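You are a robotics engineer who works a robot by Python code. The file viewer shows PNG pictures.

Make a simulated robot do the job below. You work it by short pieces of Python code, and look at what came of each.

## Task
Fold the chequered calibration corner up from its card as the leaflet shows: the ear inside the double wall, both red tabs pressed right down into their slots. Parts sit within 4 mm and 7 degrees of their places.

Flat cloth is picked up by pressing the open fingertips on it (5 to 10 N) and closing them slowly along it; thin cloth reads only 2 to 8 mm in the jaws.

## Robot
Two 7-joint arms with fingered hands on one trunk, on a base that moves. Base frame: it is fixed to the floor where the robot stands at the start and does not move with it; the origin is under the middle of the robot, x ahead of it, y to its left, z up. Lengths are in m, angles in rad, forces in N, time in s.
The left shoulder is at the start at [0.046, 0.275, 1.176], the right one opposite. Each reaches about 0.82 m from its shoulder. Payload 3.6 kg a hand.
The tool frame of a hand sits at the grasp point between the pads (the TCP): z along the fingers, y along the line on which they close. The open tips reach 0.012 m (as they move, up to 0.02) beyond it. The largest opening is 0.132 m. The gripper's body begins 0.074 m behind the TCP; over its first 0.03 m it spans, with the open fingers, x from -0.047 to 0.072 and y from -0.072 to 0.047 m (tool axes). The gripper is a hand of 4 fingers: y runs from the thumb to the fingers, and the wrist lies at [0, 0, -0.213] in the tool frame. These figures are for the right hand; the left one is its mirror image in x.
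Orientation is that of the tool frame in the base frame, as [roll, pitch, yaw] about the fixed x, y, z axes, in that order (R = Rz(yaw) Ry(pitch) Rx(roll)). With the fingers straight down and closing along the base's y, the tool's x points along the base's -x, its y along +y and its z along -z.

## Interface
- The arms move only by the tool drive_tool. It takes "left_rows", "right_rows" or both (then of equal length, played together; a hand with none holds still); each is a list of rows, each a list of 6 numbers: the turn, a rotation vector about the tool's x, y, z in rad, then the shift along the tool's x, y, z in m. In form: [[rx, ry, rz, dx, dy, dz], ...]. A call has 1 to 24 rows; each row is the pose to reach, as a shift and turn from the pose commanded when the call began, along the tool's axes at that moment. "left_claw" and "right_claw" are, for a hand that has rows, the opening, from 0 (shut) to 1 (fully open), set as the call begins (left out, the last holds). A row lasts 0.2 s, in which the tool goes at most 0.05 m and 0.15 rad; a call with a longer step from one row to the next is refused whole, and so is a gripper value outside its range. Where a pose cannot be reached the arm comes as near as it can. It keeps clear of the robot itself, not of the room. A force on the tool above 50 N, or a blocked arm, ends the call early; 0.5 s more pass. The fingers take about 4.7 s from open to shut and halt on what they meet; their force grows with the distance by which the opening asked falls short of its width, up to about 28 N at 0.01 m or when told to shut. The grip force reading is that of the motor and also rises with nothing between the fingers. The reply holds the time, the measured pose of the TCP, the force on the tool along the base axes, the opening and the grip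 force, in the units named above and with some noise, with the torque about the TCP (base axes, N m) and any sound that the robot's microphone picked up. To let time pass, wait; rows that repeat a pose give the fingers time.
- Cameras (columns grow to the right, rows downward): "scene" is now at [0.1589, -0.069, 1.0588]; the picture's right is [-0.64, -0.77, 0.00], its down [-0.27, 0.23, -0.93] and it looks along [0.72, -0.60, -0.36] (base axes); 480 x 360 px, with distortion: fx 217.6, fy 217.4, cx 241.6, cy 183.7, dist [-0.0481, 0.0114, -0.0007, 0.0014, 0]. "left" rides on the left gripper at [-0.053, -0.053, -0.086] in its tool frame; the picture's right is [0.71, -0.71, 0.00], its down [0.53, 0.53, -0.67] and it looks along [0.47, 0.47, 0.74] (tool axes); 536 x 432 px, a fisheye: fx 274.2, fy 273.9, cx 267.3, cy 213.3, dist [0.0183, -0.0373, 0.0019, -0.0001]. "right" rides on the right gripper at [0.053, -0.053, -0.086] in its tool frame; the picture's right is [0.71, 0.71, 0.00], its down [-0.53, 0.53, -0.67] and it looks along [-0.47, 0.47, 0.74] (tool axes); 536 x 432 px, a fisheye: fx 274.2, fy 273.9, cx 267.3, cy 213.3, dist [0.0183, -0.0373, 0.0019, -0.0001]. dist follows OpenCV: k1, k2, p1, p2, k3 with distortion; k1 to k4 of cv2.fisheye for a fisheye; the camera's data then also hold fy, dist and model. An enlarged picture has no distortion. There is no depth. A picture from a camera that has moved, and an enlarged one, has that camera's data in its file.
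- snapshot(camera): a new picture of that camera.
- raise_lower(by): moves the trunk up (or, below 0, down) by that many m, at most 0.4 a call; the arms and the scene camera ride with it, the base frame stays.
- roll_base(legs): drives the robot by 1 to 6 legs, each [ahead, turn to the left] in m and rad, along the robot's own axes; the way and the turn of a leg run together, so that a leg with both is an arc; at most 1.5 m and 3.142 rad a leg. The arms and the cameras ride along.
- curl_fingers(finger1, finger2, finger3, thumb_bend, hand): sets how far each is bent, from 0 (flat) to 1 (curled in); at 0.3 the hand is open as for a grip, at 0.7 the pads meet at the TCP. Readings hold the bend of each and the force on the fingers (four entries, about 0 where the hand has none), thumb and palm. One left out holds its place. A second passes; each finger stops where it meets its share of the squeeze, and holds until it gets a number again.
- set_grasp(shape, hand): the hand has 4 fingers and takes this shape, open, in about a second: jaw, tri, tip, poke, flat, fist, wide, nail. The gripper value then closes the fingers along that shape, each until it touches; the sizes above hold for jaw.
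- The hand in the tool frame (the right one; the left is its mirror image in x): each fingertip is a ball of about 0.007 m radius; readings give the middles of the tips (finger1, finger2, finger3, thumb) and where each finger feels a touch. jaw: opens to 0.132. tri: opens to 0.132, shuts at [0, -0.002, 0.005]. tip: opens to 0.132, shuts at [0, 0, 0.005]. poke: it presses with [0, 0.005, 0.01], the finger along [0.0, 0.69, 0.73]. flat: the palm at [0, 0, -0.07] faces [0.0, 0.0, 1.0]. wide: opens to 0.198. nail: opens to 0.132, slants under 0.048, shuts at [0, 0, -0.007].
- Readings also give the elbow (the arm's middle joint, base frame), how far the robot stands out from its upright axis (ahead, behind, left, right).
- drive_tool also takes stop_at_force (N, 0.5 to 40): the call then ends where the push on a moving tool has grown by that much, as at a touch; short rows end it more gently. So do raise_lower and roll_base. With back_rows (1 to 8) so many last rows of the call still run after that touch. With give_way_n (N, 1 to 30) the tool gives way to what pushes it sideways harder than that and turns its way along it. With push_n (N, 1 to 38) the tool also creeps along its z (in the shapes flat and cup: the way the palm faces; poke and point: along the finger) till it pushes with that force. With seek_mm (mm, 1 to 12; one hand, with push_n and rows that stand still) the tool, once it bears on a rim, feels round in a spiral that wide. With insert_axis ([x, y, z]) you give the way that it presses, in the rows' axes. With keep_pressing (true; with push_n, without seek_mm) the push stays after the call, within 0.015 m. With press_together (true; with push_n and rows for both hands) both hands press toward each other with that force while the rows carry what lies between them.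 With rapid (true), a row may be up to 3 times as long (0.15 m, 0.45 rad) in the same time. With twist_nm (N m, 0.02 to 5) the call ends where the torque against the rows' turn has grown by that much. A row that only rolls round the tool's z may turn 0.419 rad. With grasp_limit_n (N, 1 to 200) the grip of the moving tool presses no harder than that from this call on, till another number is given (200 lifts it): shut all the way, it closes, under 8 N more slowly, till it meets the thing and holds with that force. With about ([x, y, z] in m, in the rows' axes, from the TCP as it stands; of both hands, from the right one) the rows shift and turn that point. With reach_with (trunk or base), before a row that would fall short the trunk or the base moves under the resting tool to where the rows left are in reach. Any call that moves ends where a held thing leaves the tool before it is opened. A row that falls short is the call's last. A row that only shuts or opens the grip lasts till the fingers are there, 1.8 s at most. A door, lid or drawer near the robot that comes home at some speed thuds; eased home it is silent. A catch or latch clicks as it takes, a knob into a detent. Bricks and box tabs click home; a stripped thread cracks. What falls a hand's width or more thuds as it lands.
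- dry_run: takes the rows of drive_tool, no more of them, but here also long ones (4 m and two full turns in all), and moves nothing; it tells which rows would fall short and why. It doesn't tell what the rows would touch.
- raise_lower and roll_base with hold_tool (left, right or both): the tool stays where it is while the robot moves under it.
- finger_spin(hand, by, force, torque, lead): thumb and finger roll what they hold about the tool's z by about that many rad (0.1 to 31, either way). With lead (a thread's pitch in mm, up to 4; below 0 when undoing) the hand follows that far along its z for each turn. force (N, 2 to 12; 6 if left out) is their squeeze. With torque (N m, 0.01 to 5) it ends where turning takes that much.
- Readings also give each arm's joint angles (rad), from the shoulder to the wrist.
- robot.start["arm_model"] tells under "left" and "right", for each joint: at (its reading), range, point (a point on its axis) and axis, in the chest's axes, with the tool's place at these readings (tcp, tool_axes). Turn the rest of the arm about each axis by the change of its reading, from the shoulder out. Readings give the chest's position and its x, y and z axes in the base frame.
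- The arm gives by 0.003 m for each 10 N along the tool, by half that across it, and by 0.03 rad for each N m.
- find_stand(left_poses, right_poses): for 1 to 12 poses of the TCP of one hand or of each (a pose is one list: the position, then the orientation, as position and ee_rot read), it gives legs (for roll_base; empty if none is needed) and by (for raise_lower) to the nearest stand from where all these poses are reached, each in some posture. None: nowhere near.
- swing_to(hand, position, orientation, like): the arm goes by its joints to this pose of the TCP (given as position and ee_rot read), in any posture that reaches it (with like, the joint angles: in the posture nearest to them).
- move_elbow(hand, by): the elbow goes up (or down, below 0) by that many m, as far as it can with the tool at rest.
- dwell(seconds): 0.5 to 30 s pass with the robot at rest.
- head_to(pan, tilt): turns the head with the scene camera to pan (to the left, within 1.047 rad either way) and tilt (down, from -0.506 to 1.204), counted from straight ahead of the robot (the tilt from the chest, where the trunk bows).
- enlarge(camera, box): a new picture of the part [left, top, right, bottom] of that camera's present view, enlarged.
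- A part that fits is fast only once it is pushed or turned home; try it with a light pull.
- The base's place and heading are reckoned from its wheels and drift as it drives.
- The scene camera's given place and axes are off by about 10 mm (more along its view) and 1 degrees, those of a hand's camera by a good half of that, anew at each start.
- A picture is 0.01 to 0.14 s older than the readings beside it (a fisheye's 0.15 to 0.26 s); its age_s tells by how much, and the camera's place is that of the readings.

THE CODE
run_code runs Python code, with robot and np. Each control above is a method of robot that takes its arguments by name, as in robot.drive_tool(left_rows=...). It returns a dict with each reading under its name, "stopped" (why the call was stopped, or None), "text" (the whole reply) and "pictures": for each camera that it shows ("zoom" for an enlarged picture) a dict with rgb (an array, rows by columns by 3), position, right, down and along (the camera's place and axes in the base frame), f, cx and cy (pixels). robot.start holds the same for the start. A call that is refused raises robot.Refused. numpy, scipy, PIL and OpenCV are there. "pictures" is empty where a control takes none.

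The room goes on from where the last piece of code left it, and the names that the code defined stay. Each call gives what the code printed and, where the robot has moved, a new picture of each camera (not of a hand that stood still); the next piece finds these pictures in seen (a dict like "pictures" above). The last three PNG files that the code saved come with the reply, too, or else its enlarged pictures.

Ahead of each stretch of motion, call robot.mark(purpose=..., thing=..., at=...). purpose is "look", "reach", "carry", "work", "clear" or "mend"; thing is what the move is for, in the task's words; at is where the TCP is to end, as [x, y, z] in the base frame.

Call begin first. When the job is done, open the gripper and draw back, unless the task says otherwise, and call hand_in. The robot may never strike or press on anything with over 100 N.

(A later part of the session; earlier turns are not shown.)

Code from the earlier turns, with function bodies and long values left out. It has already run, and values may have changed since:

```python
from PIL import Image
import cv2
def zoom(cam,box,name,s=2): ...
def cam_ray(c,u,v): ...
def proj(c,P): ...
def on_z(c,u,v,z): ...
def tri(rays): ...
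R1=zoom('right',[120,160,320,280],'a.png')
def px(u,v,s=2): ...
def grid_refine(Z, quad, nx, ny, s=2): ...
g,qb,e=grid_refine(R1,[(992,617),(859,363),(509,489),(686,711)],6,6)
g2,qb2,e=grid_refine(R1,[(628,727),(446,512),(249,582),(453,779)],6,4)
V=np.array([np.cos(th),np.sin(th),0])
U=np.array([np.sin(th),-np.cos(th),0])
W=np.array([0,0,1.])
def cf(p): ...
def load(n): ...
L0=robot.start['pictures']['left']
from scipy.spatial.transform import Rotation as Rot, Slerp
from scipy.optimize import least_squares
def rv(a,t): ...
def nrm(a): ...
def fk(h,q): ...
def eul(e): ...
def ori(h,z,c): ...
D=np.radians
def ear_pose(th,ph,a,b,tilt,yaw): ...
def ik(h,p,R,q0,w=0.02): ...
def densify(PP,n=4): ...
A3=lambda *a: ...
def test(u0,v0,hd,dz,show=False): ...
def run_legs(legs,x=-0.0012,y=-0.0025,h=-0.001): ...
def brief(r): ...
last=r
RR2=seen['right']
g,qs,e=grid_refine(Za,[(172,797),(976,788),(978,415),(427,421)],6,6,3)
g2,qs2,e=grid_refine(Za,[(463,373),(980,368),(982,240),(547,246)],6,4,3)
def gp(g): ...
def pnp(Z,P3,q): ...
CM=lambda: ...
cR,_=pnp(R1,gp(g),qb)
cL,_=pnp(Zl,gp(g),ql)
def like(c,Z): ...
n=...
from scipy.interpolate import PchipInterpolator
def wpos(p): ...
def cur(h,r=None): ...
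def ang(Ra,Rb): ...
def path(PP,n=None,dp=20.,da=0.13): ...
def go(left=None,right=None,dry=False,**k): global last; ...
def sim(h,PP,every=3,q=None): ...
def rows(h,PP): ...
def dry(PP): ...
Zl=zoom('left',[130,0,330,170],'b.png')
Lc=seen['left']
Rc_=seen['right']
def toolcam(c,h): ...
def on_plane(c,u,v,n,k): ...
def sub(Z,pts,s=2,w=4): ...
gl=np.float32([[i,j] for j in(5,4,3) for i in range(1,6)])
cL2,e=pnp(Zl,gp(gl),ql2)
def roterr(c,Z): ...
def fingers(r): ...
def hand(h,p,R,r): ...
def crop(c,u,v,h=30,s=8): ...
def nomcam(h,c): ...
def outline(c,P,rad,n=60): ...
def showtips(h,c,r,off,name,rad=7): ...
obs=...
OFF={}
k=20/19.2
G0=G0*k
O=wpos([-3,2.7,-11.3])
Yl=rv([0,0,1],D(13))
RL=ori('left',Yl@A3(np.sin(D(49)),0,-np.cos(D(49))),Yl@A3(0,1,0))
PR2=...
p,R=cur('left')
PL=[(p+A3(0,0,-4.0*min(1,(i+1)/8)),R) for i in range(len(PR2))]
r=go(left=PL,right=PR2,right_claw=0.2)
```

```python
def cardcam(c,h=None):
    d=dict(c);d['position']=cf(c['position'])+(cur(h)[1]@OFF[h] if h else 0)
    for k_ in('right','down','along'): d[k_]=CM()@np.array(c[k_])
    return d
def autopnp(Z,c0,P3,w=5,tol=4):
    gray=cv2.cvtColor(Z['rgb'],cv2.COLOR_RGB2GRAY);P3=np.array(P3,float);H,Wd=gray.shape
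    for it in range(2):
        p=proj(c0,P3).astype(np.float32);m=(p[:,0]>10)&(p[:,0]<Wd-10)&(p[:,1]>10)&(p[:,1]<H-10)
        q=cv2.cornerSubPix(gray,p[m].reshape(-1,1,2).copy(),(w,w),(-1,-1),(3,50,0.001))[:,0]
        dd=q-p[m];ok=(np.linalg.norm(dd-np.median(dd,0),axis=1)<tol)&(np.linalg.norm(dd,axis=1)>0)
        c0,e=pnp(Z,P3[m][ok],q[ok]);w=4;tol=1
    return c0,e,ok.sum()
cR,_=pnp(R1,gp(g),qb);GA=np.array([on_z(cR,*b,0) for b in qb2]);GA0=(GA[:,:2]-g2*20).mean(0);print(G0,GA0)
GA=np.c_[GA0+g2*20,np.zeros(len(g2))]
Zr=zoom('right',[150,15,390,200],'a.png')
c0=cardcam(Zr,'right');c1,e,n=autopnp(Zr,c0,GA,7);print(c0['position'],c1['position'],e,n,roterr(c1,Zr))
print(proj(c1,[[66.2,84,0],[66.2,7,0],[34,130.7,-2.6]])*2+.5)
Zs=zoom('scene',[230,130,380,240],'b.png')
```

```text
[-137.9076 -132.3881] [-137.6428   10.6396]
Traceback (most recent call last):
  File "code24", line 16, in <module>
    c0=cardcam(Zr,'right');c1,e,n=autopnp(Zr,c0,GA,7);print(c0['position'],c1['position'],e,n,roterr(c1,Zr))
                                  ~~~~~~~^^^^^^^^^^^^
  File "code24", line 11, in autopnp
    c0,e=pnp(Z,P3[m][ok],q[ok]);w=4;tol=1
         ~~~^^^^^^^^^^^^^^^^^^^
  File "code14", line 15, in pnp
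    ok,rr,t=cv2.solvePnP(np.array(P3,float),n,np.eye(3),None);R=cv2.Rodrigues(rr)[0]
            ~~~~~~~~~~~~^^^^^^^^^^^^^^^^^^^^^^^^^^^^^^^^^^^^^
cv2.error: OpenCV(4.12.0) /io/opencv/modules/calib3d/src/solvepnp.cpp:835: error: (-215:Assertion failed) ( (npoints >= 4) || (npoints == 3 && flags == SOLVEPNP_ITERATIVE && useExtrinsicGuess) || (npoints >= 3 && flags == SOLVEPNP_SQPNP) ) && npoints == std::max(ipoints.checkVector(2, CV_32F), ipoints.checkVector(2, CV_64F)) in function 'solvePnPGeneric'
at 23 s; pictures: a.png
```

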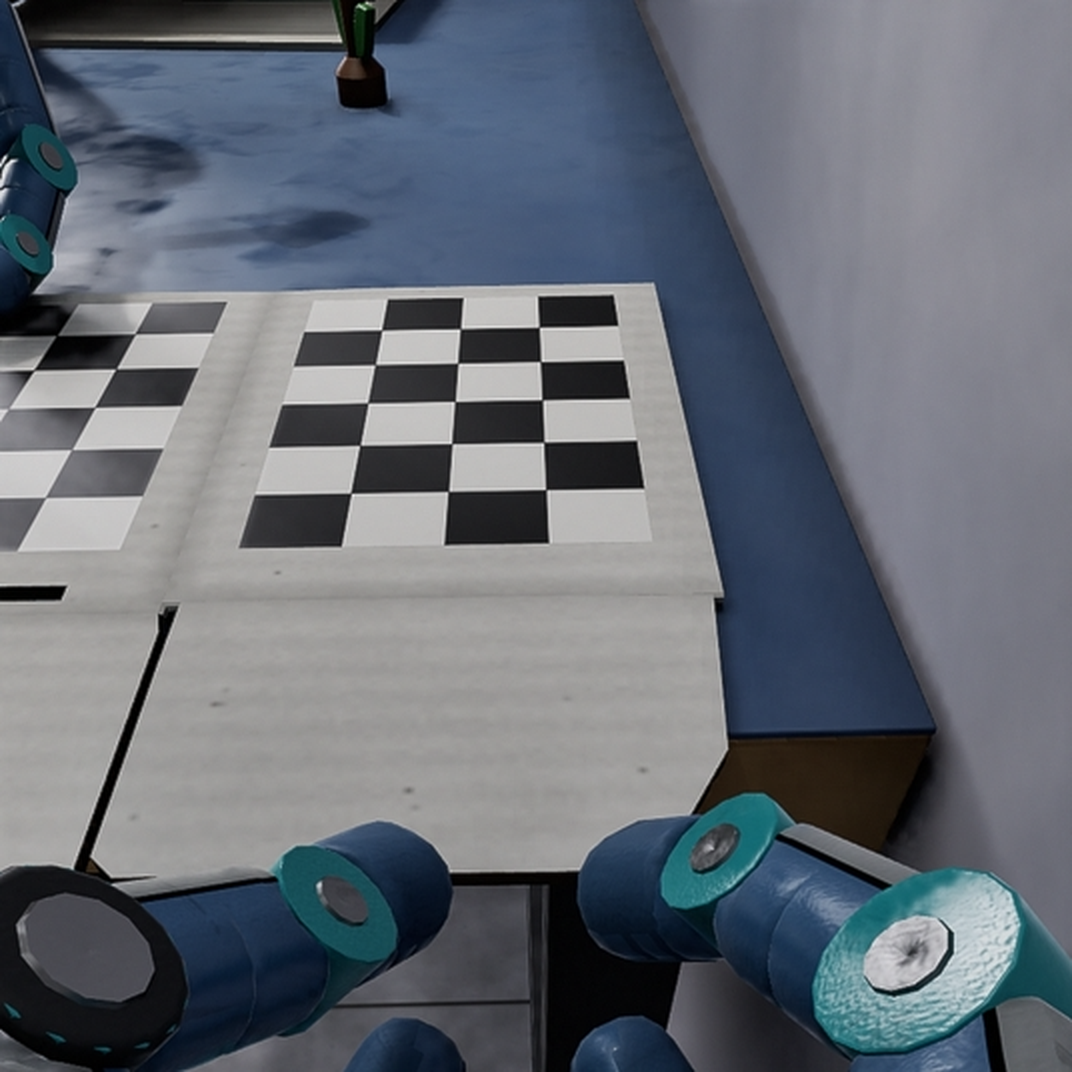

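```python
g2,qr,e=grid_refine(Zr,[(313,301),(238,548),(652,541),(614,295)],6,4);print(e)
c1,e=pnp(Zr,GA,qr);print(c0['position'],c1['position'],e,roterr(c1,Zr))
print([on_z(c1,*px(*uv),z) for uv,z in[((500,872),0),((935,728),-2.6),((730,733),-2.6),((722,596),0),((727,748),0)]])
print(cur('right'))
Zs=zoom('scene',[230,130,380,240],'b.png')
```

```text
0.35578918
[154.7219  70.4756  95.3047] [153.5337  65.7103  96.0644] 0.10361256781331463 [-0.6355 -0.2083 -0.3018]
[array([66.672 , 61.9298,  0.    ]), array([ 34.4434, 132.3665,  -2.6   ]), array([34.8914, 99.0355, -2.6   ]), array([  0.7727, 101.7085,   0.    ]), array([41.5204, 97.2197,  0.    ])]
(array([92.9835, 68.714 ,  4.1   ]), array([[-0.1712,  0.1709, -0.9703],
       [ 0.7086,  0.7056, -0.0007],
       [ 0.6846, -0.6877, -0.2419]]))
at 23 s; pictures: b.png
```

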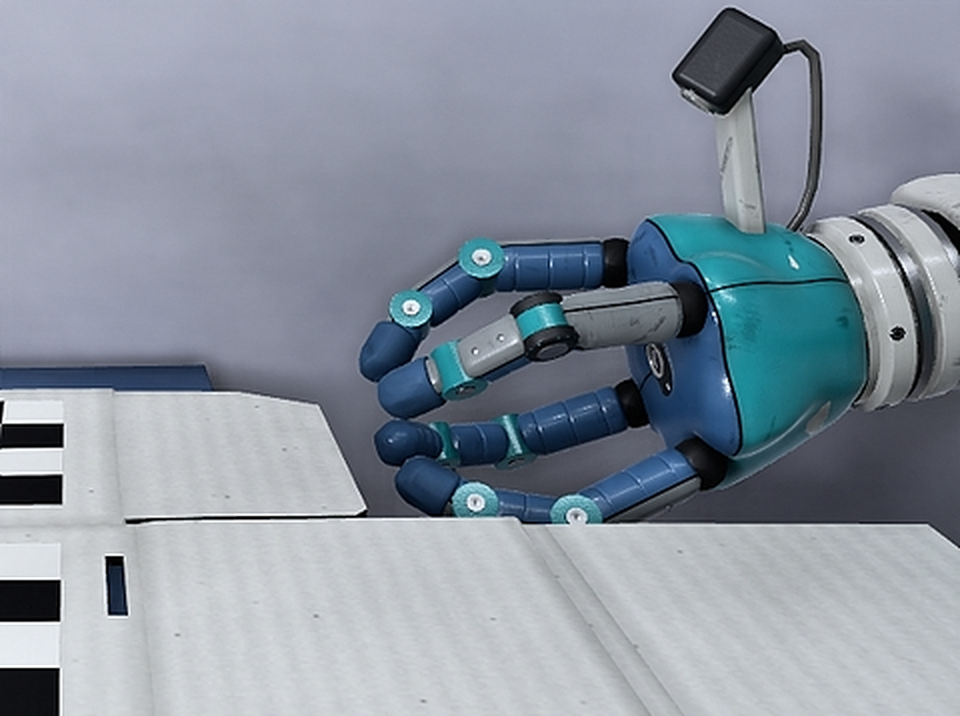

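```python
O=wpos([0.5,3,0])
def boxd(C,lo,hi): return np.linalg.norm(np.maximum(np.maximum(np.array(lo)-C,C-np.array(hi)),0),axis=1)
def clr(PP,r,every=1):
    CL,rl=hand('left',*cur('left'),17)
    for i,(p,R) in enumerate(PP):
        if i%every: continue
        C,rad=hand('right',p,R,r)
        print(i,p.round(),'table %.0f flap %.0f room %.0f left %.0f'%((boxd(C,[-900,-275,-50],[36,132,-2.6])-rad).min(),(boxd(C,[0,-145,-4],[218,1,1])-rad).min(),(138-C[:,1]-rad).min(),(np.linalg.norm(C[:,None]-CL[None],axis=2)-rad[:,None]-rl[None]).min()))
def earpath(K,dp=14,da=0.12):
    K=np.array(K,float);f=PchipInterpolator(np.arange(len(K)),K)
    return [ear_pose(*f(t)) for t in np.linspace(0,len(K)-1,8*(len(K)-1)+1)]
KA=[(0,0,51,70,12,0),(22,0,50,70,12,2),(45,0,38,72,12,15),(80,0,22,76,10,50),(112,0,18,78,0,65)]
PA=path([cur('right'),(A3(78,69,-0.5),ear_pose(0,0,0,0,12,0)[1])]+earpath(KA),dp=14,da=0.12)
clr(PA,20.5);dry(PA[-24:])
```

```text
0 [80. 69. -0.] table 32 flap 25 room 21 left 210
1 [64. 70. -1.] table 18 flap 25 room 20 left 197
2 [51. 70. -1.] table 6 flap 25 room 20 left 187
3 [51. 70.  6.] table 6 flap 25 room 24 left 186
4 [51. 68. 14.] table 6 flap 26 room 23 left 183
5 [50. 66. 21.] table 7 flap 27 room 23 left 181
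6 [49. 63. 29.] table 10 flap 30 room 25 left 178
7 [46. 60. 35.] table 13 flap 35 room 26 left 174
8 [43. 57. 41.] table 16 flap 40 room 27 left 170
9 [39. 53. 47.] table 20 flap 43 room 30 left 166
10 [36. 48. 52.] table 24 flap 45 room 33 left 162
11 [34. 44. 56.] table 29 flap 46 room 33 left 159
12 [31. 40. 60.] table 33 flap 48 room 35 left 156
13 [29. 35. 64.] table 38 flap 49 room 39 left 150
14 [27. 30. 67.] table 43 flap 50 room 47 left 145
15 [25. 25. 69.] table 48 flap 51 room 57 left 139
16 [23. 19. 72.] table 52 flap 52 room 71 left 134
17 [22. 11. 74.] table 56 flap 53 room 84 left 129
18 [21.  3. 75.] table 57 flap 53 room 97 left 123
19 [19. -6. 75.] table 57 flap 53 room 108 left 117
20 [ 18. -17.  74.] table 55 flap 51 room 119 left 112
21 [ 18. -29.  71.] table 51 flap 48 room 133 left 107
22 every row is in reach
at 23 s; pictures: scene
```

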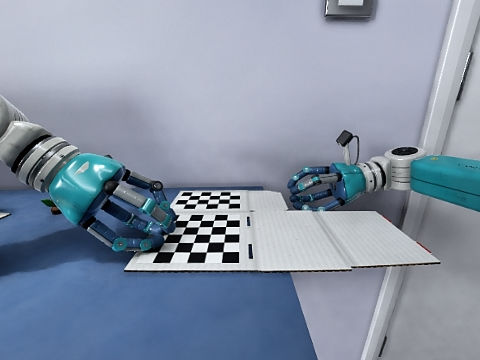

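```python
p,R=cur('left');PL=[(p+A3(0,0,-2.5*min(1,(i+1)/2)),R) for i in range(10)]
robot.mark(purpose='work',thing='back wall, by its ear',at=wpos(PA[-1][0]).tolist())
r=go(left=PL,right=PA[:10]);print(r['right_joint angles'],r['right_moment'])
Zs=zoom('scene',[115,110,380,290],'b.png')
```

```text
t 25.2 stopped None
left uvz [-122.3  -86.1   20. ] F [0.1, 2.5, 15.3] w 0.0198 ff [6.4, 9.3, 0.0, 0.0, 0.0, 0.0]
right uvz [41.7 52.3 47.2] F [0.6, -2.7, -1.1] w 0.0266 ff [0.0, 3.7, 0.1, 0.0, 0.9, 0.1]
  > left_touch: [[-0.0216, 0.0039, 0.0092], [-0.0043, 0.021, 0.0092], -, -]
  > right_touch: [-, [0.0036, 0.0196, 0.01], -, [-0.0063, -0.0264, -0.0119]]
  > left joints allow a turn about the tool's z of: [3.316, -2.618]
  > right joints allow a turn about the tool's z of: [6.283, -0.175]
[0.915, 0.456, -0.463, 1.075, -1.225, 1.22, -2.843] [-0.02, 0.09, -0.06]
at 25 s; pictures: scene, right, b.png
```

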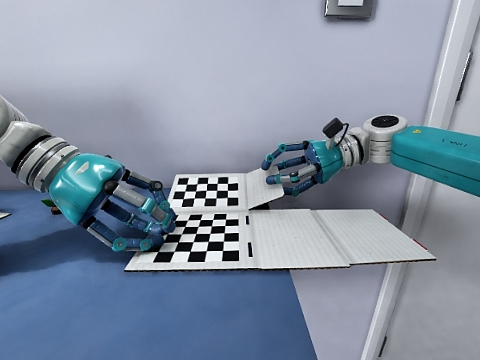

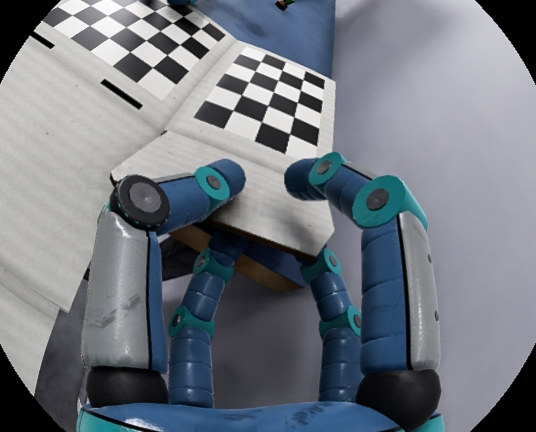

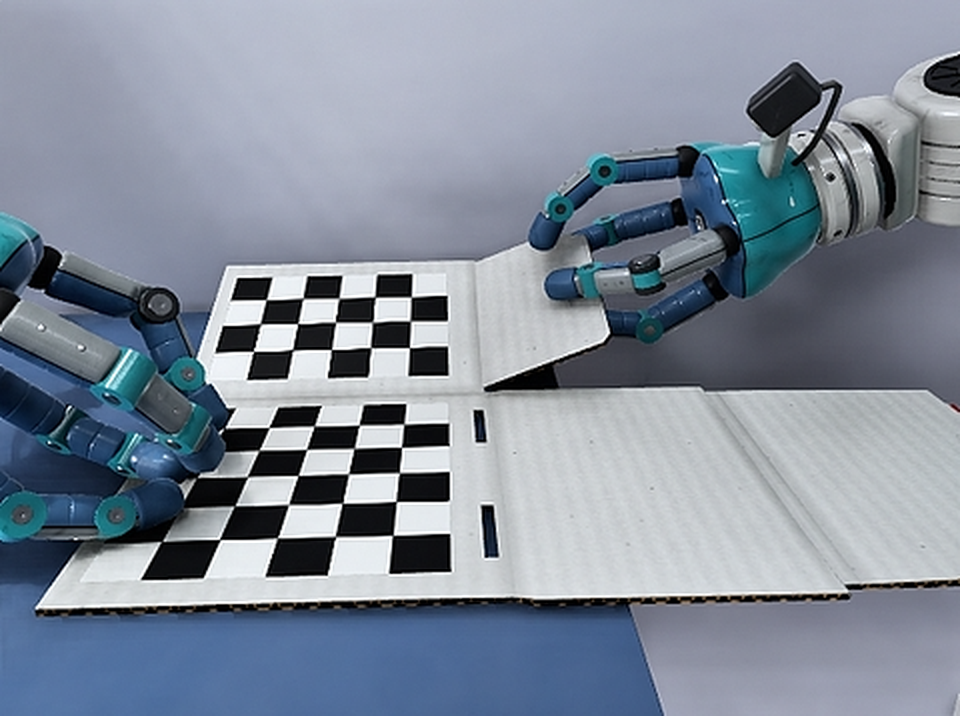

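```python
Zs=zoom('scene',[115,160,300,290],'a.png',3)
Zl=zoom('left',[190,0,400,170],'b.png')
Zr=zoom('right',[100,20,350,260],'c.png')
```

```text
at 25 s; pictures: a.png, b.png, c.png
```

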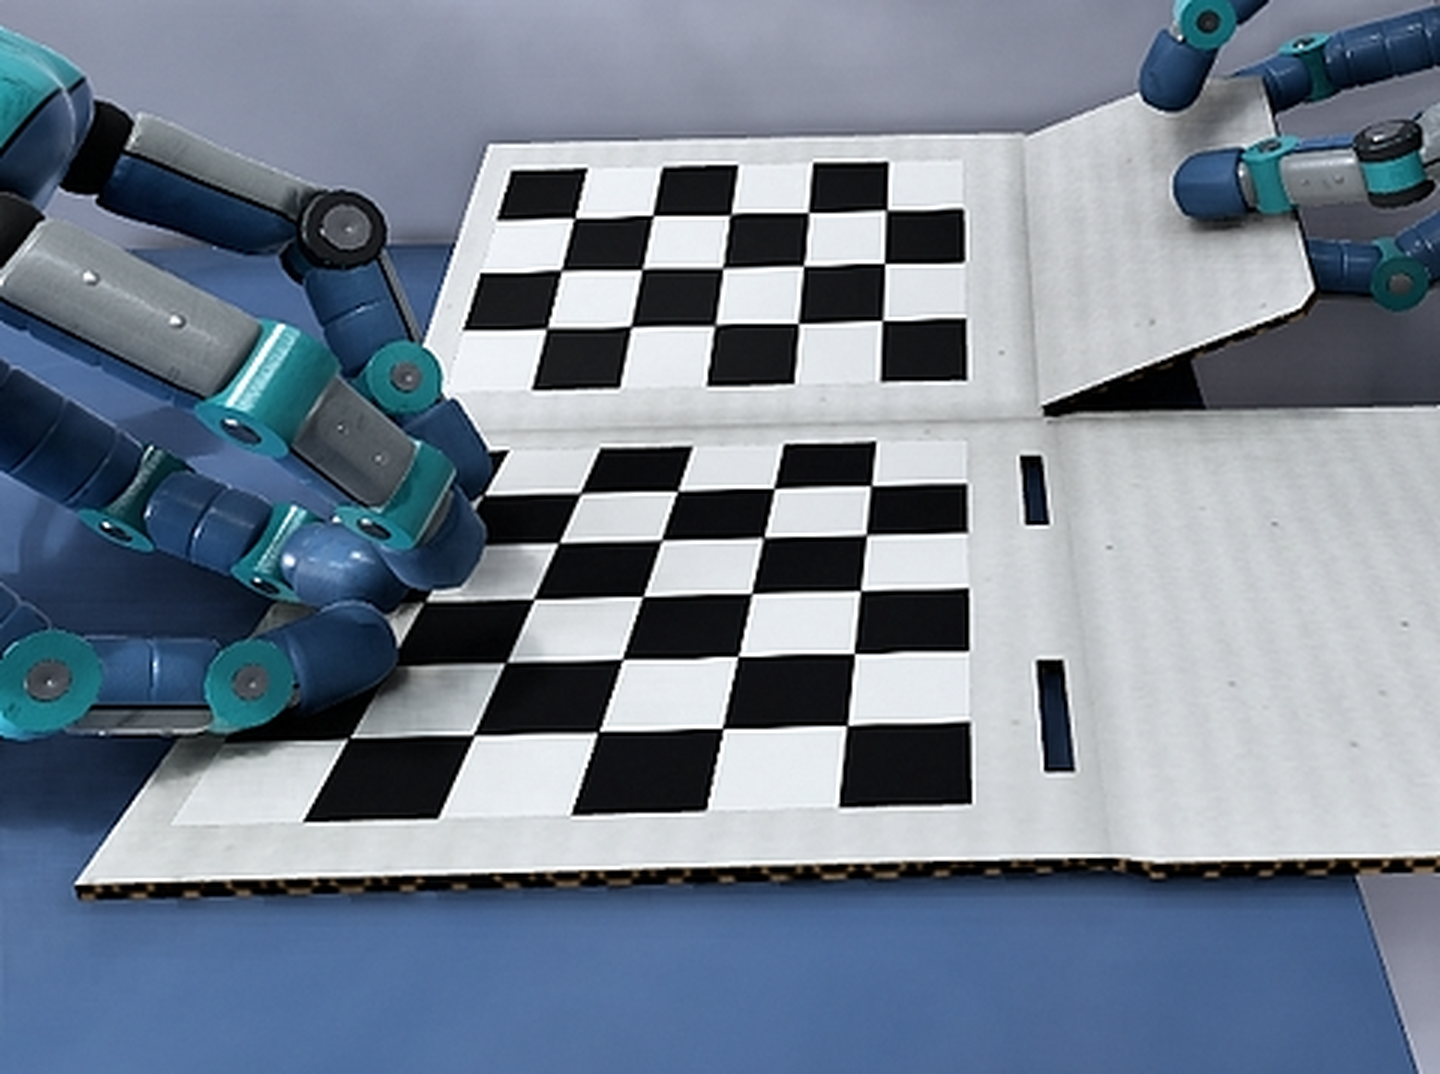

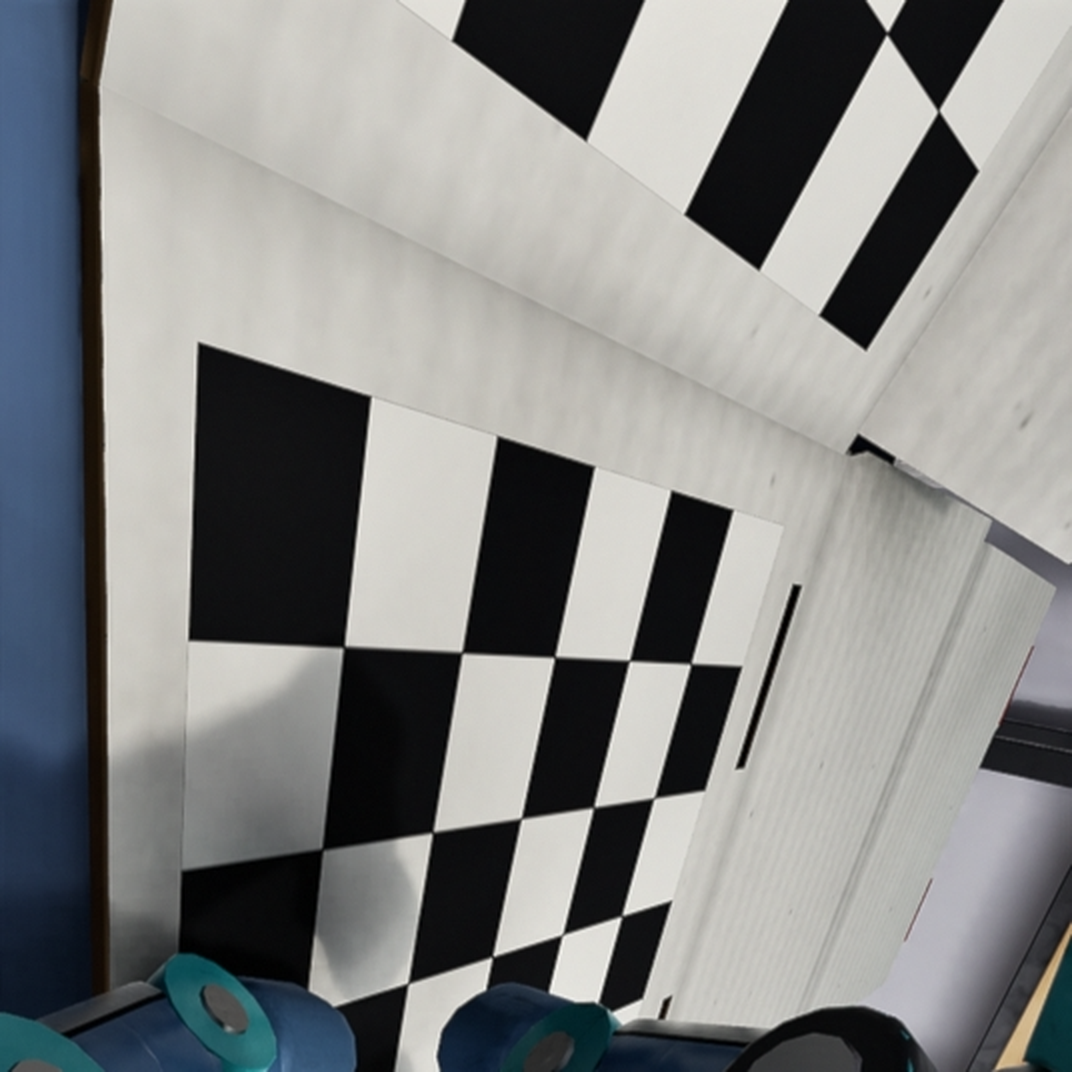

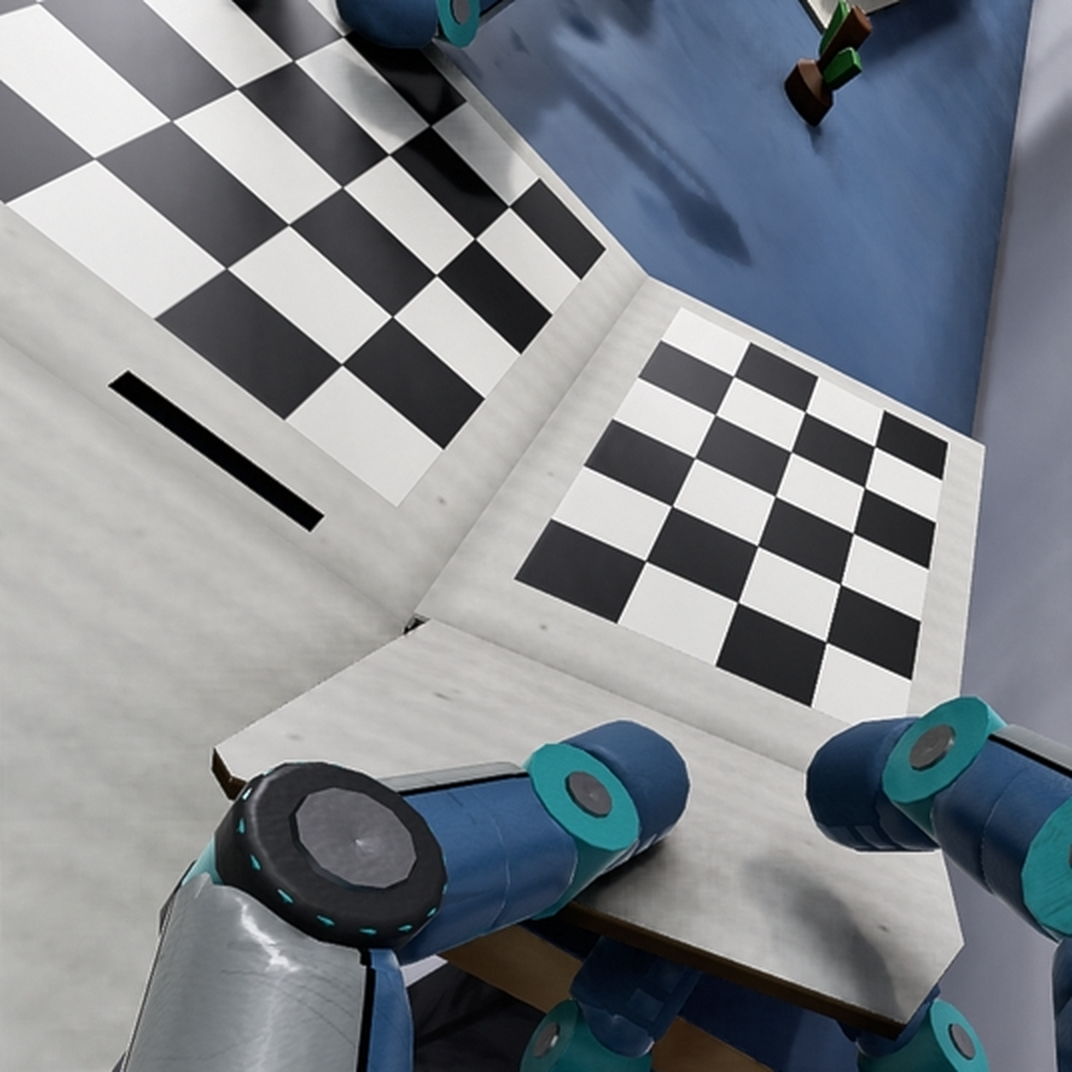

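```python
ql2=sub(Zl,[(344,647),(462,653),(555,658),(630,661),(691,664),(323,850),(433,833),(521,819),(594,808),(654,799)])
cLn,e=pnp(Zl,gp(gl[:10]),ql2);print(cLn['position'],cardcam(Zl,'left')['position'],e,roterr(cLn,Zl))
qr=sub(Zr,[(509,206),(476,239),(438,276),(393,317),(342,364),(430,126),(390,155),(343,188),(289,225),(226,267),(243,87),(174,120),(96,158)])
c1,e=pnp(Zr,gp(gl[[0,1,2,3,4,5,6,7,8,9,12,13,14]]),qr);print(c1['position'],cardcam(Zr,'right')['position'],e,roterr(c1,Zr))
g2,qa_,e=grid_refine(Zr,[(681,307),(514,578),(904,742),(947,441)],6,4);print(e)
def wallA(P,th_,hz=0): return (np.array(P,float)-[0,0,hz])@rv([1,0,0],D(th_)).T+[0,0,hz]
s=least_squares(lambda x:(proj(c1,wallA(GA,x[0])+[0,x[1],x[2]])-qa_).ravel(),[20,0,0]);print(s.x,np.abs(s.fun).max());thA=s.x[0]
def earP(P,th_,ph): return np.array(P,float)@(rv([1,0,0],D(th_))@rv([0,-1,0],D(ph))).T
s=least_squares(lambda x:(proj(c1,earP([[41.5,97.3,0],[66.2,84,0],[62.3,2.8,0]],thA,x[0]))-[px(963,944),px(903,1025),px(215,747)]).ravel(),[20]);print(s.x,s.fun);phE=s.x[0]
p,R=cur('right');Re=rv([1,0,0],D(thA))@rv([0,-1,0],D(phE))
print('touch',Re.T@(p+R@A3(3.6,19.6,10)),Re.T@(p+R@A3(-6.3,-26.4,-11.9)));print([Re.T@(p+R@np.array(t)*1000) for t in last['right_fingertips']])
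```

```text
[-201.5598  -23.235    75.1325] [-204.2196  -27.4765   74.052 ] 0.12658148345150266 [-0.0627  0.7784 -0.7874]
[104.1504  -0.3345 121.0716] [100.7041   3.2135 122.9444] 0.1989588645020035 [-0.5856  0.3113 -1.6922]
1.5436707
[21.8788 -0.7053  0.1474] 0.09519944212945575
[27.9502] [1.756  2.2795 2.8764 0.01   1.7686 1.2166]
touch [35.1273 84.1142  0.6184] [64.2213 41.1822  2.6183]
[array([45.9884, 72.3783, 21.5849]), array([38.1548, 85.2706, -3.9704]), array([ 41.026 ,  57.5179, -15.9823]), array([46.3373, 47.2602,  9.6581])]
at 25 s; pictures: none, as the robot has not moved
```

```python
T2=A3(0,20.5,5)
def tipA(th_,u,b,n,tt,pt,tilt,yaw):
    R=ear_pose(tt,pt,0,0,tilt,yaw)[1];return rv([1,0,0],D(th_))@A3(u,b,n)-R@T2,R
def earclr(p,R,th_,ph,r=20.5):
    C,rad=hand('right',p,R,r);E=C@(rv([1,0,0],D(th_))@rv([0,-1,0],D(ph)));d=boxd(E,[0,2.5,-2.6],[66.2,97.4,0])-rad
    Aq=C@rv([1,0,0],D(th_));d2=boxd(Aq,[-146,0,-2.6],[0,101.5,0])-rad
    f=lambda d:[round(d[i*12:(i+1)*12].min()) for i in range(4)]+[round(d[48:].min())]
    return f(d),f(d2)
print('now',earclr(*cur('right'),23.5,31))
KB=[(50,36,84,12,62,10,10,38),(76,37,83,10,78,22,3,58),(78,14,82,-3,80,12,3,64),(82,-8,82,-9.6,83,2,2,68)]
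for k_,ph in zip(KB,(28,28,20,10)): print(tipA(*k_)[0].round(),earclr(*tipA(*k_),k_[0],ph))
K=np.array([(22,35.5,85.3,14.4,42.5,0,12,13)]+KB,float);fK=PchipInterpolator(np.arange(len(K)),K)
print(tipA(*K[0])[0]-cur('right')[0],ang(tipA(*K[0])[1],cur('right')[1]))
PB=path([cur('right')]+[tipA(*fK(t)) for t in np.linspace(0,4,33)[2:]],dp=11,da=0.11)
clr(PB,20.5,2);dry(PB)
```

```text
now ([11, -1, 10, -2, 35], [42, 32, 37, 41, 100])
[44. 25. 71.] ([14, -3, 6, 4, 29], [40, 31, 48, 51, 92])
[45. -9. 83.] ([13, -1, 2, 10, 31], [37, 31, 56, 59, 78])
[25.  2. 80.] ([14, -2, 2, 10, 25], [19, 6, 33, 38, 54])
[ 7.  6. 80.] ([14, 4, 2, 10, 30], [12, 0, 13, 20, 39])
[-1.1429  0.9919  0.0687] 0.012521063525185332
0 [42. 49. 53.] table 28 flap 45 room 33 left 167
2 [43. 39. 62.] table 40 flap 50 room 41 left 165
4 [44. 26. 71.] table 51 flap 53 room 59 left 158
6 [45.  8. 79.] table 62 flap 57 room 80 left 150
8 [44. -9. 83.] table 69 flap 62 room 97 left 141
10 [26.  2. 80.] table 64 flap 61 room 85 left 128
12 [ 7.  6. 80.] table 65 flap 63 room 70 left 112
13 every row is in reach
at 25 s; pictures: scene
```

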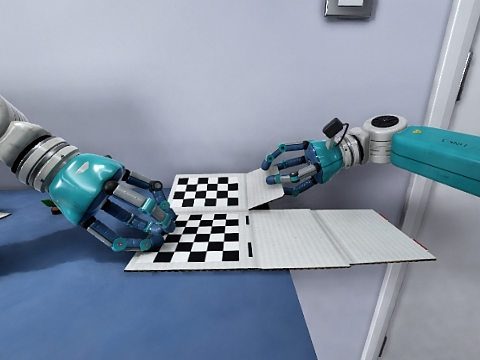

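```python
p,R=cur('left');PL=[(p+A3(0,0,-2.0*min(1,(i+1)/2)),R) for i in range(len(PB))]
robot.mark(purpose='work',thing='back wall',at=wpos(PB[-1][0]).tolist())
r=go(left=PL,right=PB);print(r['right_joint angles'],r['right_moment'])
Zs=zoom('scene',[115,80,380,290],'b.png')
Zl=zoom('left',[190,0,400,170],'c.png')
cLn,e,n=autopnp(Zl,like(cLn,Zl),gp(gl[:10]),9,8);print(cLn['position'],cardcam(Zl,'left')['position'],e,n,roterr(cLn,Zl))
```

```text
t 28.3 stopped None
left uvz [-123.3  -84.3   19.1] F [2.2, 5.6, 18.6] w 0.0202 ff [8.4, 9.9, 0.0, 0.0, 0.1, 0.0]
right uvz [ 6.4  5.2 83.1] F [0.7, -6.5, 1.7] w 0.0247 ff [4.6, 10.8, 0.1, 0.1, 0.0, 0.1]
  > left_touch: [[-0.0217, 0.0034, 0.0089], [-0.004, 0.0215, 0.0089], -, -]
  > right_touch: [[0.0216, -0.0018, 0.0061], [0.0045, 0.0307, -0.0061], -, -]
  > left joints allow a turn about the tool's z of: [3.316, -2.618]
  > right joints allow a turn about the tool's z of: [5.934, -0.175]
[1.361, 0.489, -0.887, 1.278, -1.611, 1.524, -2.815] [0.13, -0.11, -0.36]
Traceback (most recent call last):
  File "code31", line 6, in <module>
    cLn,e,n=autopnp(Zl,like(cLn,Zl),gp(gl[:10]),9,8);print(cLn['position'],cardcam(Zl,'left')['position'],e,n,roterr(cLn,Zl))
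            ~~~~~~~^^^^^^^^^^^^^^^^^^^^^^^^^^^^^^^^^
  File "code24", line 11, in autopnp
    c0,e=pnp(Z,P3[m][ok],q[ok]);w=4;tol=1
         ~~~^^^^^^^^^^^^^^^^^^^
  File "code14", line 15, in pnp
    ok,rr,t=cv2.solvePnP(np.array(P3,float),n,np.eye(3),None);R=cv2.Rodrigues(rr)[0]
            ~~~~~~~~~~~~^^^^^^^^^^^^^^^^^^^^^^^^^^^^^^^^^^^^^
cv2.error: OpenCV(4.12.0) /io/opencv/modules/calib3d/src/solvepnp.cpp:835: error: (-215:Assertion failed) ( (npoints >= 4) || (npoints == 3 && flags == SOLVEPNP_ITERATIVE && useExtrinsicGuess) || (npoints >= 3 && flags == SOLVEPNP_SQPNP) ) && npoints == std::max(ipoints.checkVector(2, CV_32F), ipoints.checkVector(2, CV_64F)) in function 'solvePnPGeneric'
at 28 s; pictures: scene, right, b.png, c.png
```

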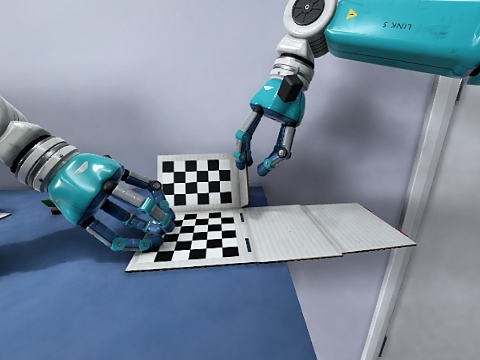

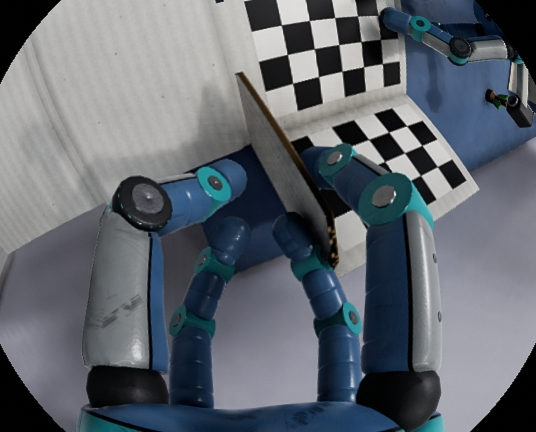

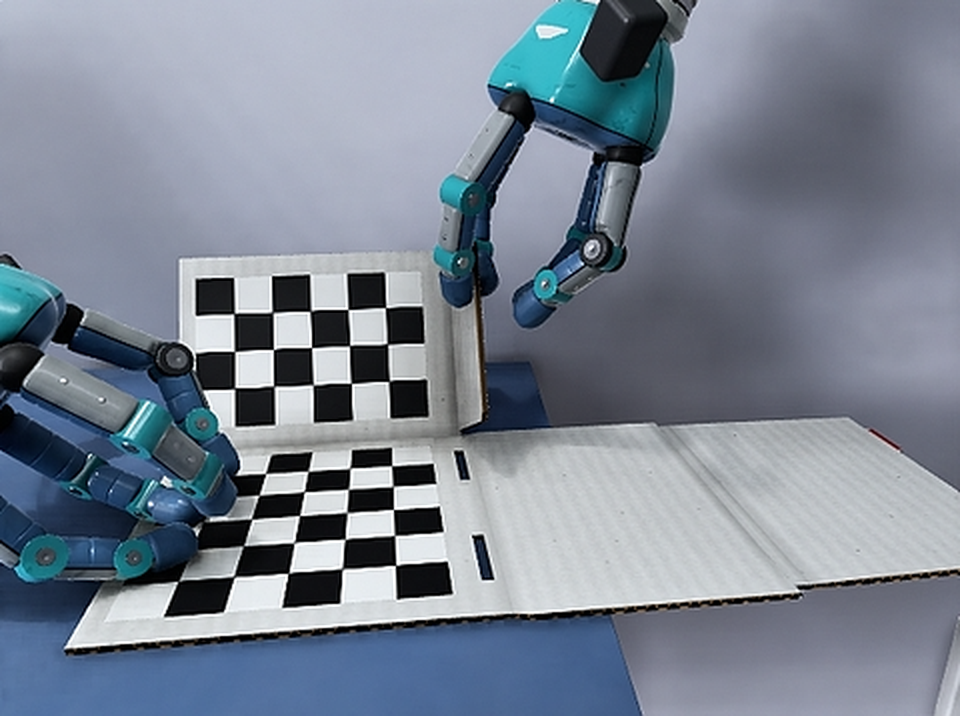

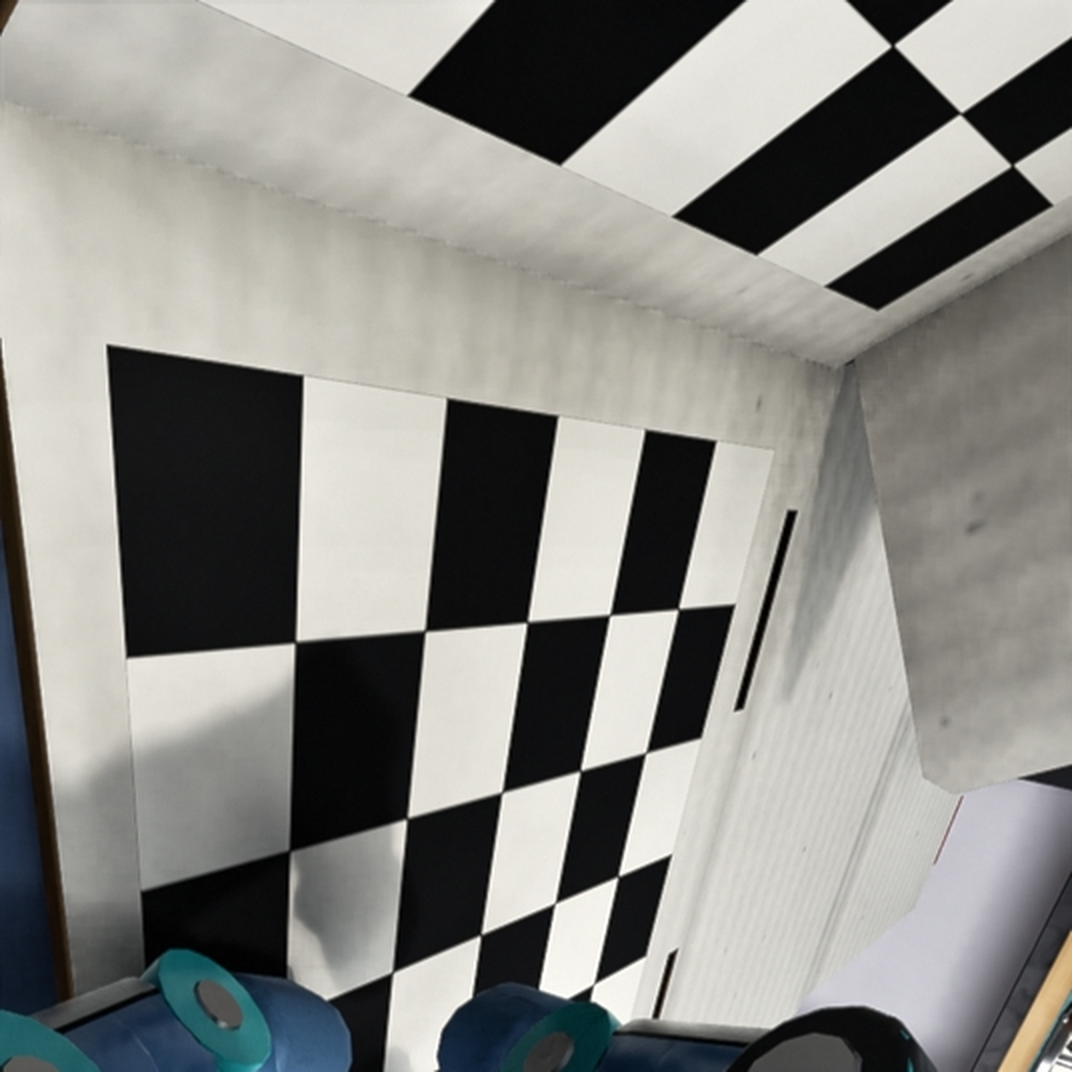

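```python
ql2=sub(Zl,[(296,643),(426,631),(528,622),(611,615),(679,609),(290,850),(407,818),(502,792),(581,770),(647,752)])
cLn,e=pnp(Zl,gp(gl[:10]),ql2);print(cLn['position'],cardcam(Zl,'left')['position'],e,roterr(cLn,Zl))
Zr=zoom('right',[215,0,490,290],'a.png')
print(last['right_fingertips'])
```

```text
[-194.7578  -17.0663   75.0151] [-204.6997  -26.7928   74.1598] 0.12661052575992926 [-0.0333  0.0913 -5.811 ]
[[0.0257, -0.0006, 0.007], [-0.0007, 0.0135, 0.0035], [-0.0206, -0.0005, 0.0047], [0.0, -0.0196, 0.006]]
at 28 s; pictures: a.png
```

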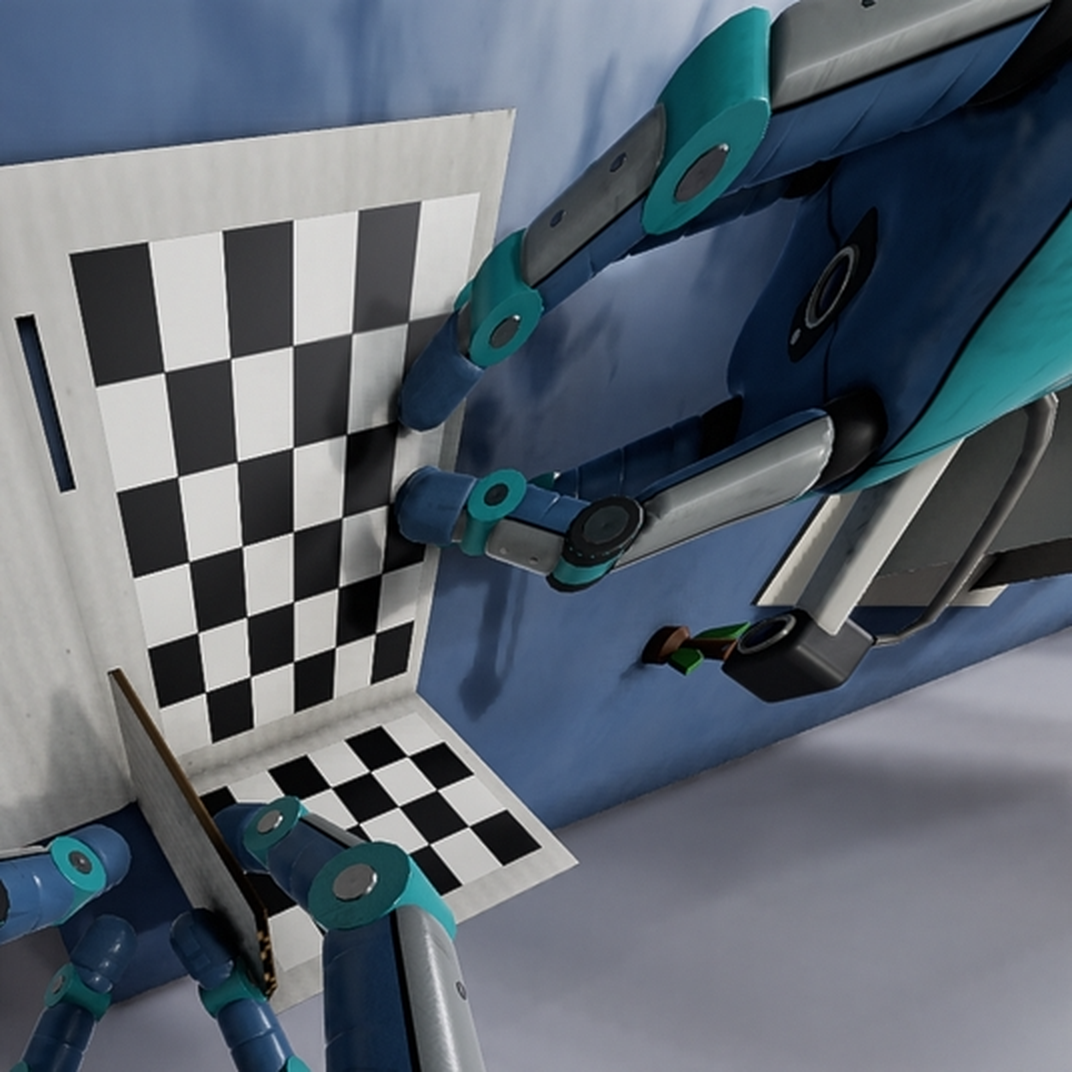

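```python
gg=np.float32([[5,1],[4,1],[3,1],[2,1],[5,2],[4,2],[3,2],[5,3],[4,3],[3,3],[5,4],[4,4],[3,4],[5,5],[4,5],[3,5],[2,5],[1,5]])
qr=sub(Zr,[(163,373),(231,359),(294,345),(353,333),(177,477),(237,462),(294,448),(189,562),(243,546),(294,531),(198,633),(247,618),(294,603),(207,693),(252,678),(294,663),(335,649),(374,635)])
c1,e=pnp(Zr,gp(gg),qr);print(c1['position'],cardcam(Zr,'right')['position'],e,roterr(c1,Zr))
PAw=[[-146,101.5,0],[GA0[0],GA0[1]+80,0],[GA0[0]+20,GA0[1]+60,0],[GA0[0]+20,GA0[1]+20,0]];qq=[px(579,863),px(541,847),px(472,826),px(407,759)]
s=least_squares(lambda x:(proj(c1,wallA(PAw,x[0])+[0,x[1],x[2]])-qq).ravel(),[50,0,0]);print(s.x,np.abs(s.fun).max());thA=s.x[0];offA=A3(0,*s.x[1:])
s=least_squares(lambda x:(proj(c1,earP([[66.2,84,0],[66.3,7,0]],thA,x[0])+offA)-[px(267,908),px(119,668)]).ravel(),[70]);print(s.x,s.fun);phE=s.x[0]
def card_T(c1,Z,h):
    c0=cardcam(Z,h);M=lambda c:np.array([c['right'],c['down'],c['along']])
    Rr=M(c0).T@M(c1);return Rr,c0['position']-Rr@c1['position']
Rk,tk=card_T(c1,Zr,'right');print(np.degrees(Rot.from_matrix(Rk).as_rotvec()),tk,card_T(cLn,Zl,'left')[1])
p,R=cur('right');Re=rv([1,0,0],D(thA))@rv([0,-1,0],D(phE))
toE=lambda t:Re.T@(Rk.T@(p+R@np.array(t)*1000-tk)-offA)
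print('touch',toE([0.0216,-0.0018,0.0061]),toE([0.0045,0.0307,-0.0061]));print([toE(t) for t in last['right_fingertips']]);print(Re.T@Rk.T@R[:,2])
```

```text
[ 37.03   -80.1029 163.4052] [ 31.2335 -62.0934 165.7196] 0.18921890058577162 [-0.0246  0.0602 -6.8745]
[61.7322 -0.9546 -0.0297] 1.4121764610493983
[87.2788] [-0.8421 -0.8215  0.8924  0.8553]
[ 0.0246 -0.0602  6.8745] [-14.9578  13.0884   2.3096] [-12.5657   9.948   -0.524 ]
touch [58.9047 61.2471  0.5338] [32.5182 89.443  -1.976 ]
[array([60.1673, 61.3074,  4.7124]), array([ 36.5265,  71.5748, -10.9003]), array([ 33.3384,  62.031 , -33.0838]), array([ 57.7988,  50.5402, -25.3008])]
[-0.4465 -0.8182  0.3622]
at 28 s; pictures: none, as the robot has not moved
```

```python
O0,U0,V0=O.copy(),U.copy(),V.copy()
def reframe(t,yaw):
    global O,U,V
    O=wpos(t);Y=rv([0,0,1],D(yaw));U=Y@U;V=Y@V
reframe([-13.5,13,0],6.1)
def totable(C): return ((C/1000)@CM()+O-O0)@np.array([U0,V0,W]).T*1000
def clr(PP,r,every=1):
    CL,rl=hand('left',*cur('left'),17)
    for i,(p,R) in enumerate(PP):
        if i%every and i!=len(PP)-1: continue
        C,rad=hand('right',p,R,r);T=totable(C)
        print(i,p.round(),'table %.0f flap %.0f room %.0f left %.0f'%((boxd(T,[-900,-275,-50],[36,132,-2.6])-rad).min(),(boxd(C,[0,-145,-4],[218,1,1])-rad).min(),(138-T[:,1]-rad).min(),(np.linalg.norm(C[:,None]-CL[None],axis=2)-rad[:,None]-rl[None]).min()))
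p0,R0r=cur('right');print(p0,cur('left')[0])
T1=A3(20.5,0,5)
M1=[(rv([1,0,0],D(a))@(p0+A3(5*min(1,a/10),0,0)),rv([1,0,0],D(a))@R0r) for a in np.linspace(0,28,8)]
t1=M1[-1][0]+M1[-1][1]@T1;print('finger1 after raise',t1)
Rend=ori('right',[-.2,.05,-1],[-.15,-1,0])
sl=Slerp([0,1],Rot.from_matrix([M1[-1][1],Rend]))
M2=[]
for t in np.linspace(0,1,13)[1:]:
    ph=80-83*t;th_=90-12*t;R=sl(t).as_matrix();M2.append((earP([58-2*t,60-12*t,7],th_,ph)-R@T1,R))
    if round(t*12)%2==0: print(round(ph),earclr(*M2[-1],th_,ph))
PM=path(M1+M2,dp=11,da=0.11);clr(PM,20.5,3);dry(PM)
```

```text
[18.9214 -9.879  83.1   ] [-119.5293  -85.0732   19.1   ]
finger1 after raise [  6.3735 -58.8765  65.1016]
66 ([0, -4, 23, 8, 22], [51, 24, 49, 64, 72])
52 ([0, 2, 24, 7, 20], [51, 27, 58, 69, 72])
38 ([0, 6, 23, 8, 19], [50, 32, 67, 73, 71])
25 ([0, 10, 21, 9, 18], [50, 38, 74, 76, 68])
11 ([0, 11, 20, 11, 16], [47, 44, 79, 77, 64])
-3 ([0, 11, 20, 14, 15], [41, 51, 84, 78, 59])
0 [ 22. -19.  82.] table 67 flap 63 room 100 left 112
3 [ 24. -44.  71.] table 52 flap 48 room 133 left 105
6 [ 45. -36.  63.] table 46 flap 41 room 122 left 122
9 [ 65. -12.  59.] table 51 flap 40 room 93 left 143
12 [74. 18. 50.] table 44 flap 34 room 56 left 154
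13 every row is in reach
at 28 s; pictures: scene
```

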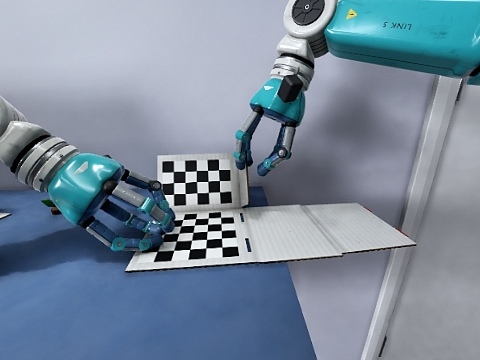

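```python
M2=[]
for t in np.linspace(0,1,13)[1:]:
    ph=80-83*t;th_=90-12*t;R=sl(t).as_matrix();M2.append((earP([57-3*t,60-10*t,7],th_,ph)-R@T1,R))
back=[(earP([54,52,7],80,15)-Rend@T1,Rend),(earP([52,62,7],82,40)-Rend@T1,Rend)]
PM=path(M1+M2,dp=11,da=0.11);PM+=path([PM[-1]]+back,dp=11)
robot.mark(purpose='mend',thing='back wall and ear',at=wpos(PM[-1][0]).tolist())
r=go(right=PM);print(r['right_joint angles'],r['right_moment'])
Zs=zoom('scene',[115,80,380,290],'b.png')
Zl=zoom('left',[190,0,400,170],'c.png')
```

```text
t 32.5 stopped None
left uvz [-119.1  -85.    19.3] F [2.7, 4.8, 18.4] w 0.0202 ff [7.9, 11.0, 0.1, 0.0, 0.0, 0.0]
right uvz [ 50.1 -18.8  67.3] F [0.8, -0.3, 0.2] w 0.026 ff [0.0, 0.5, 0.0, 0.1, 0.0, 0.0]
  > left_touch: [[-0.0227, 0.0029, 0.0089], [-0.0042, 0.022, 0.0086], -, -]
  > right_touch: [-, [0.0072, 0.0431, -0.027], -, -]
  > right joints allow a turn about the tool's z of: [5.934, -0.175]
[1.381, 0.543, -0.981, 1.396, -1.705, 1.578, -2.786] [0.02, 0.06, -0.01]
at 32 s; pictures: scene, right, b.png, c.png
```

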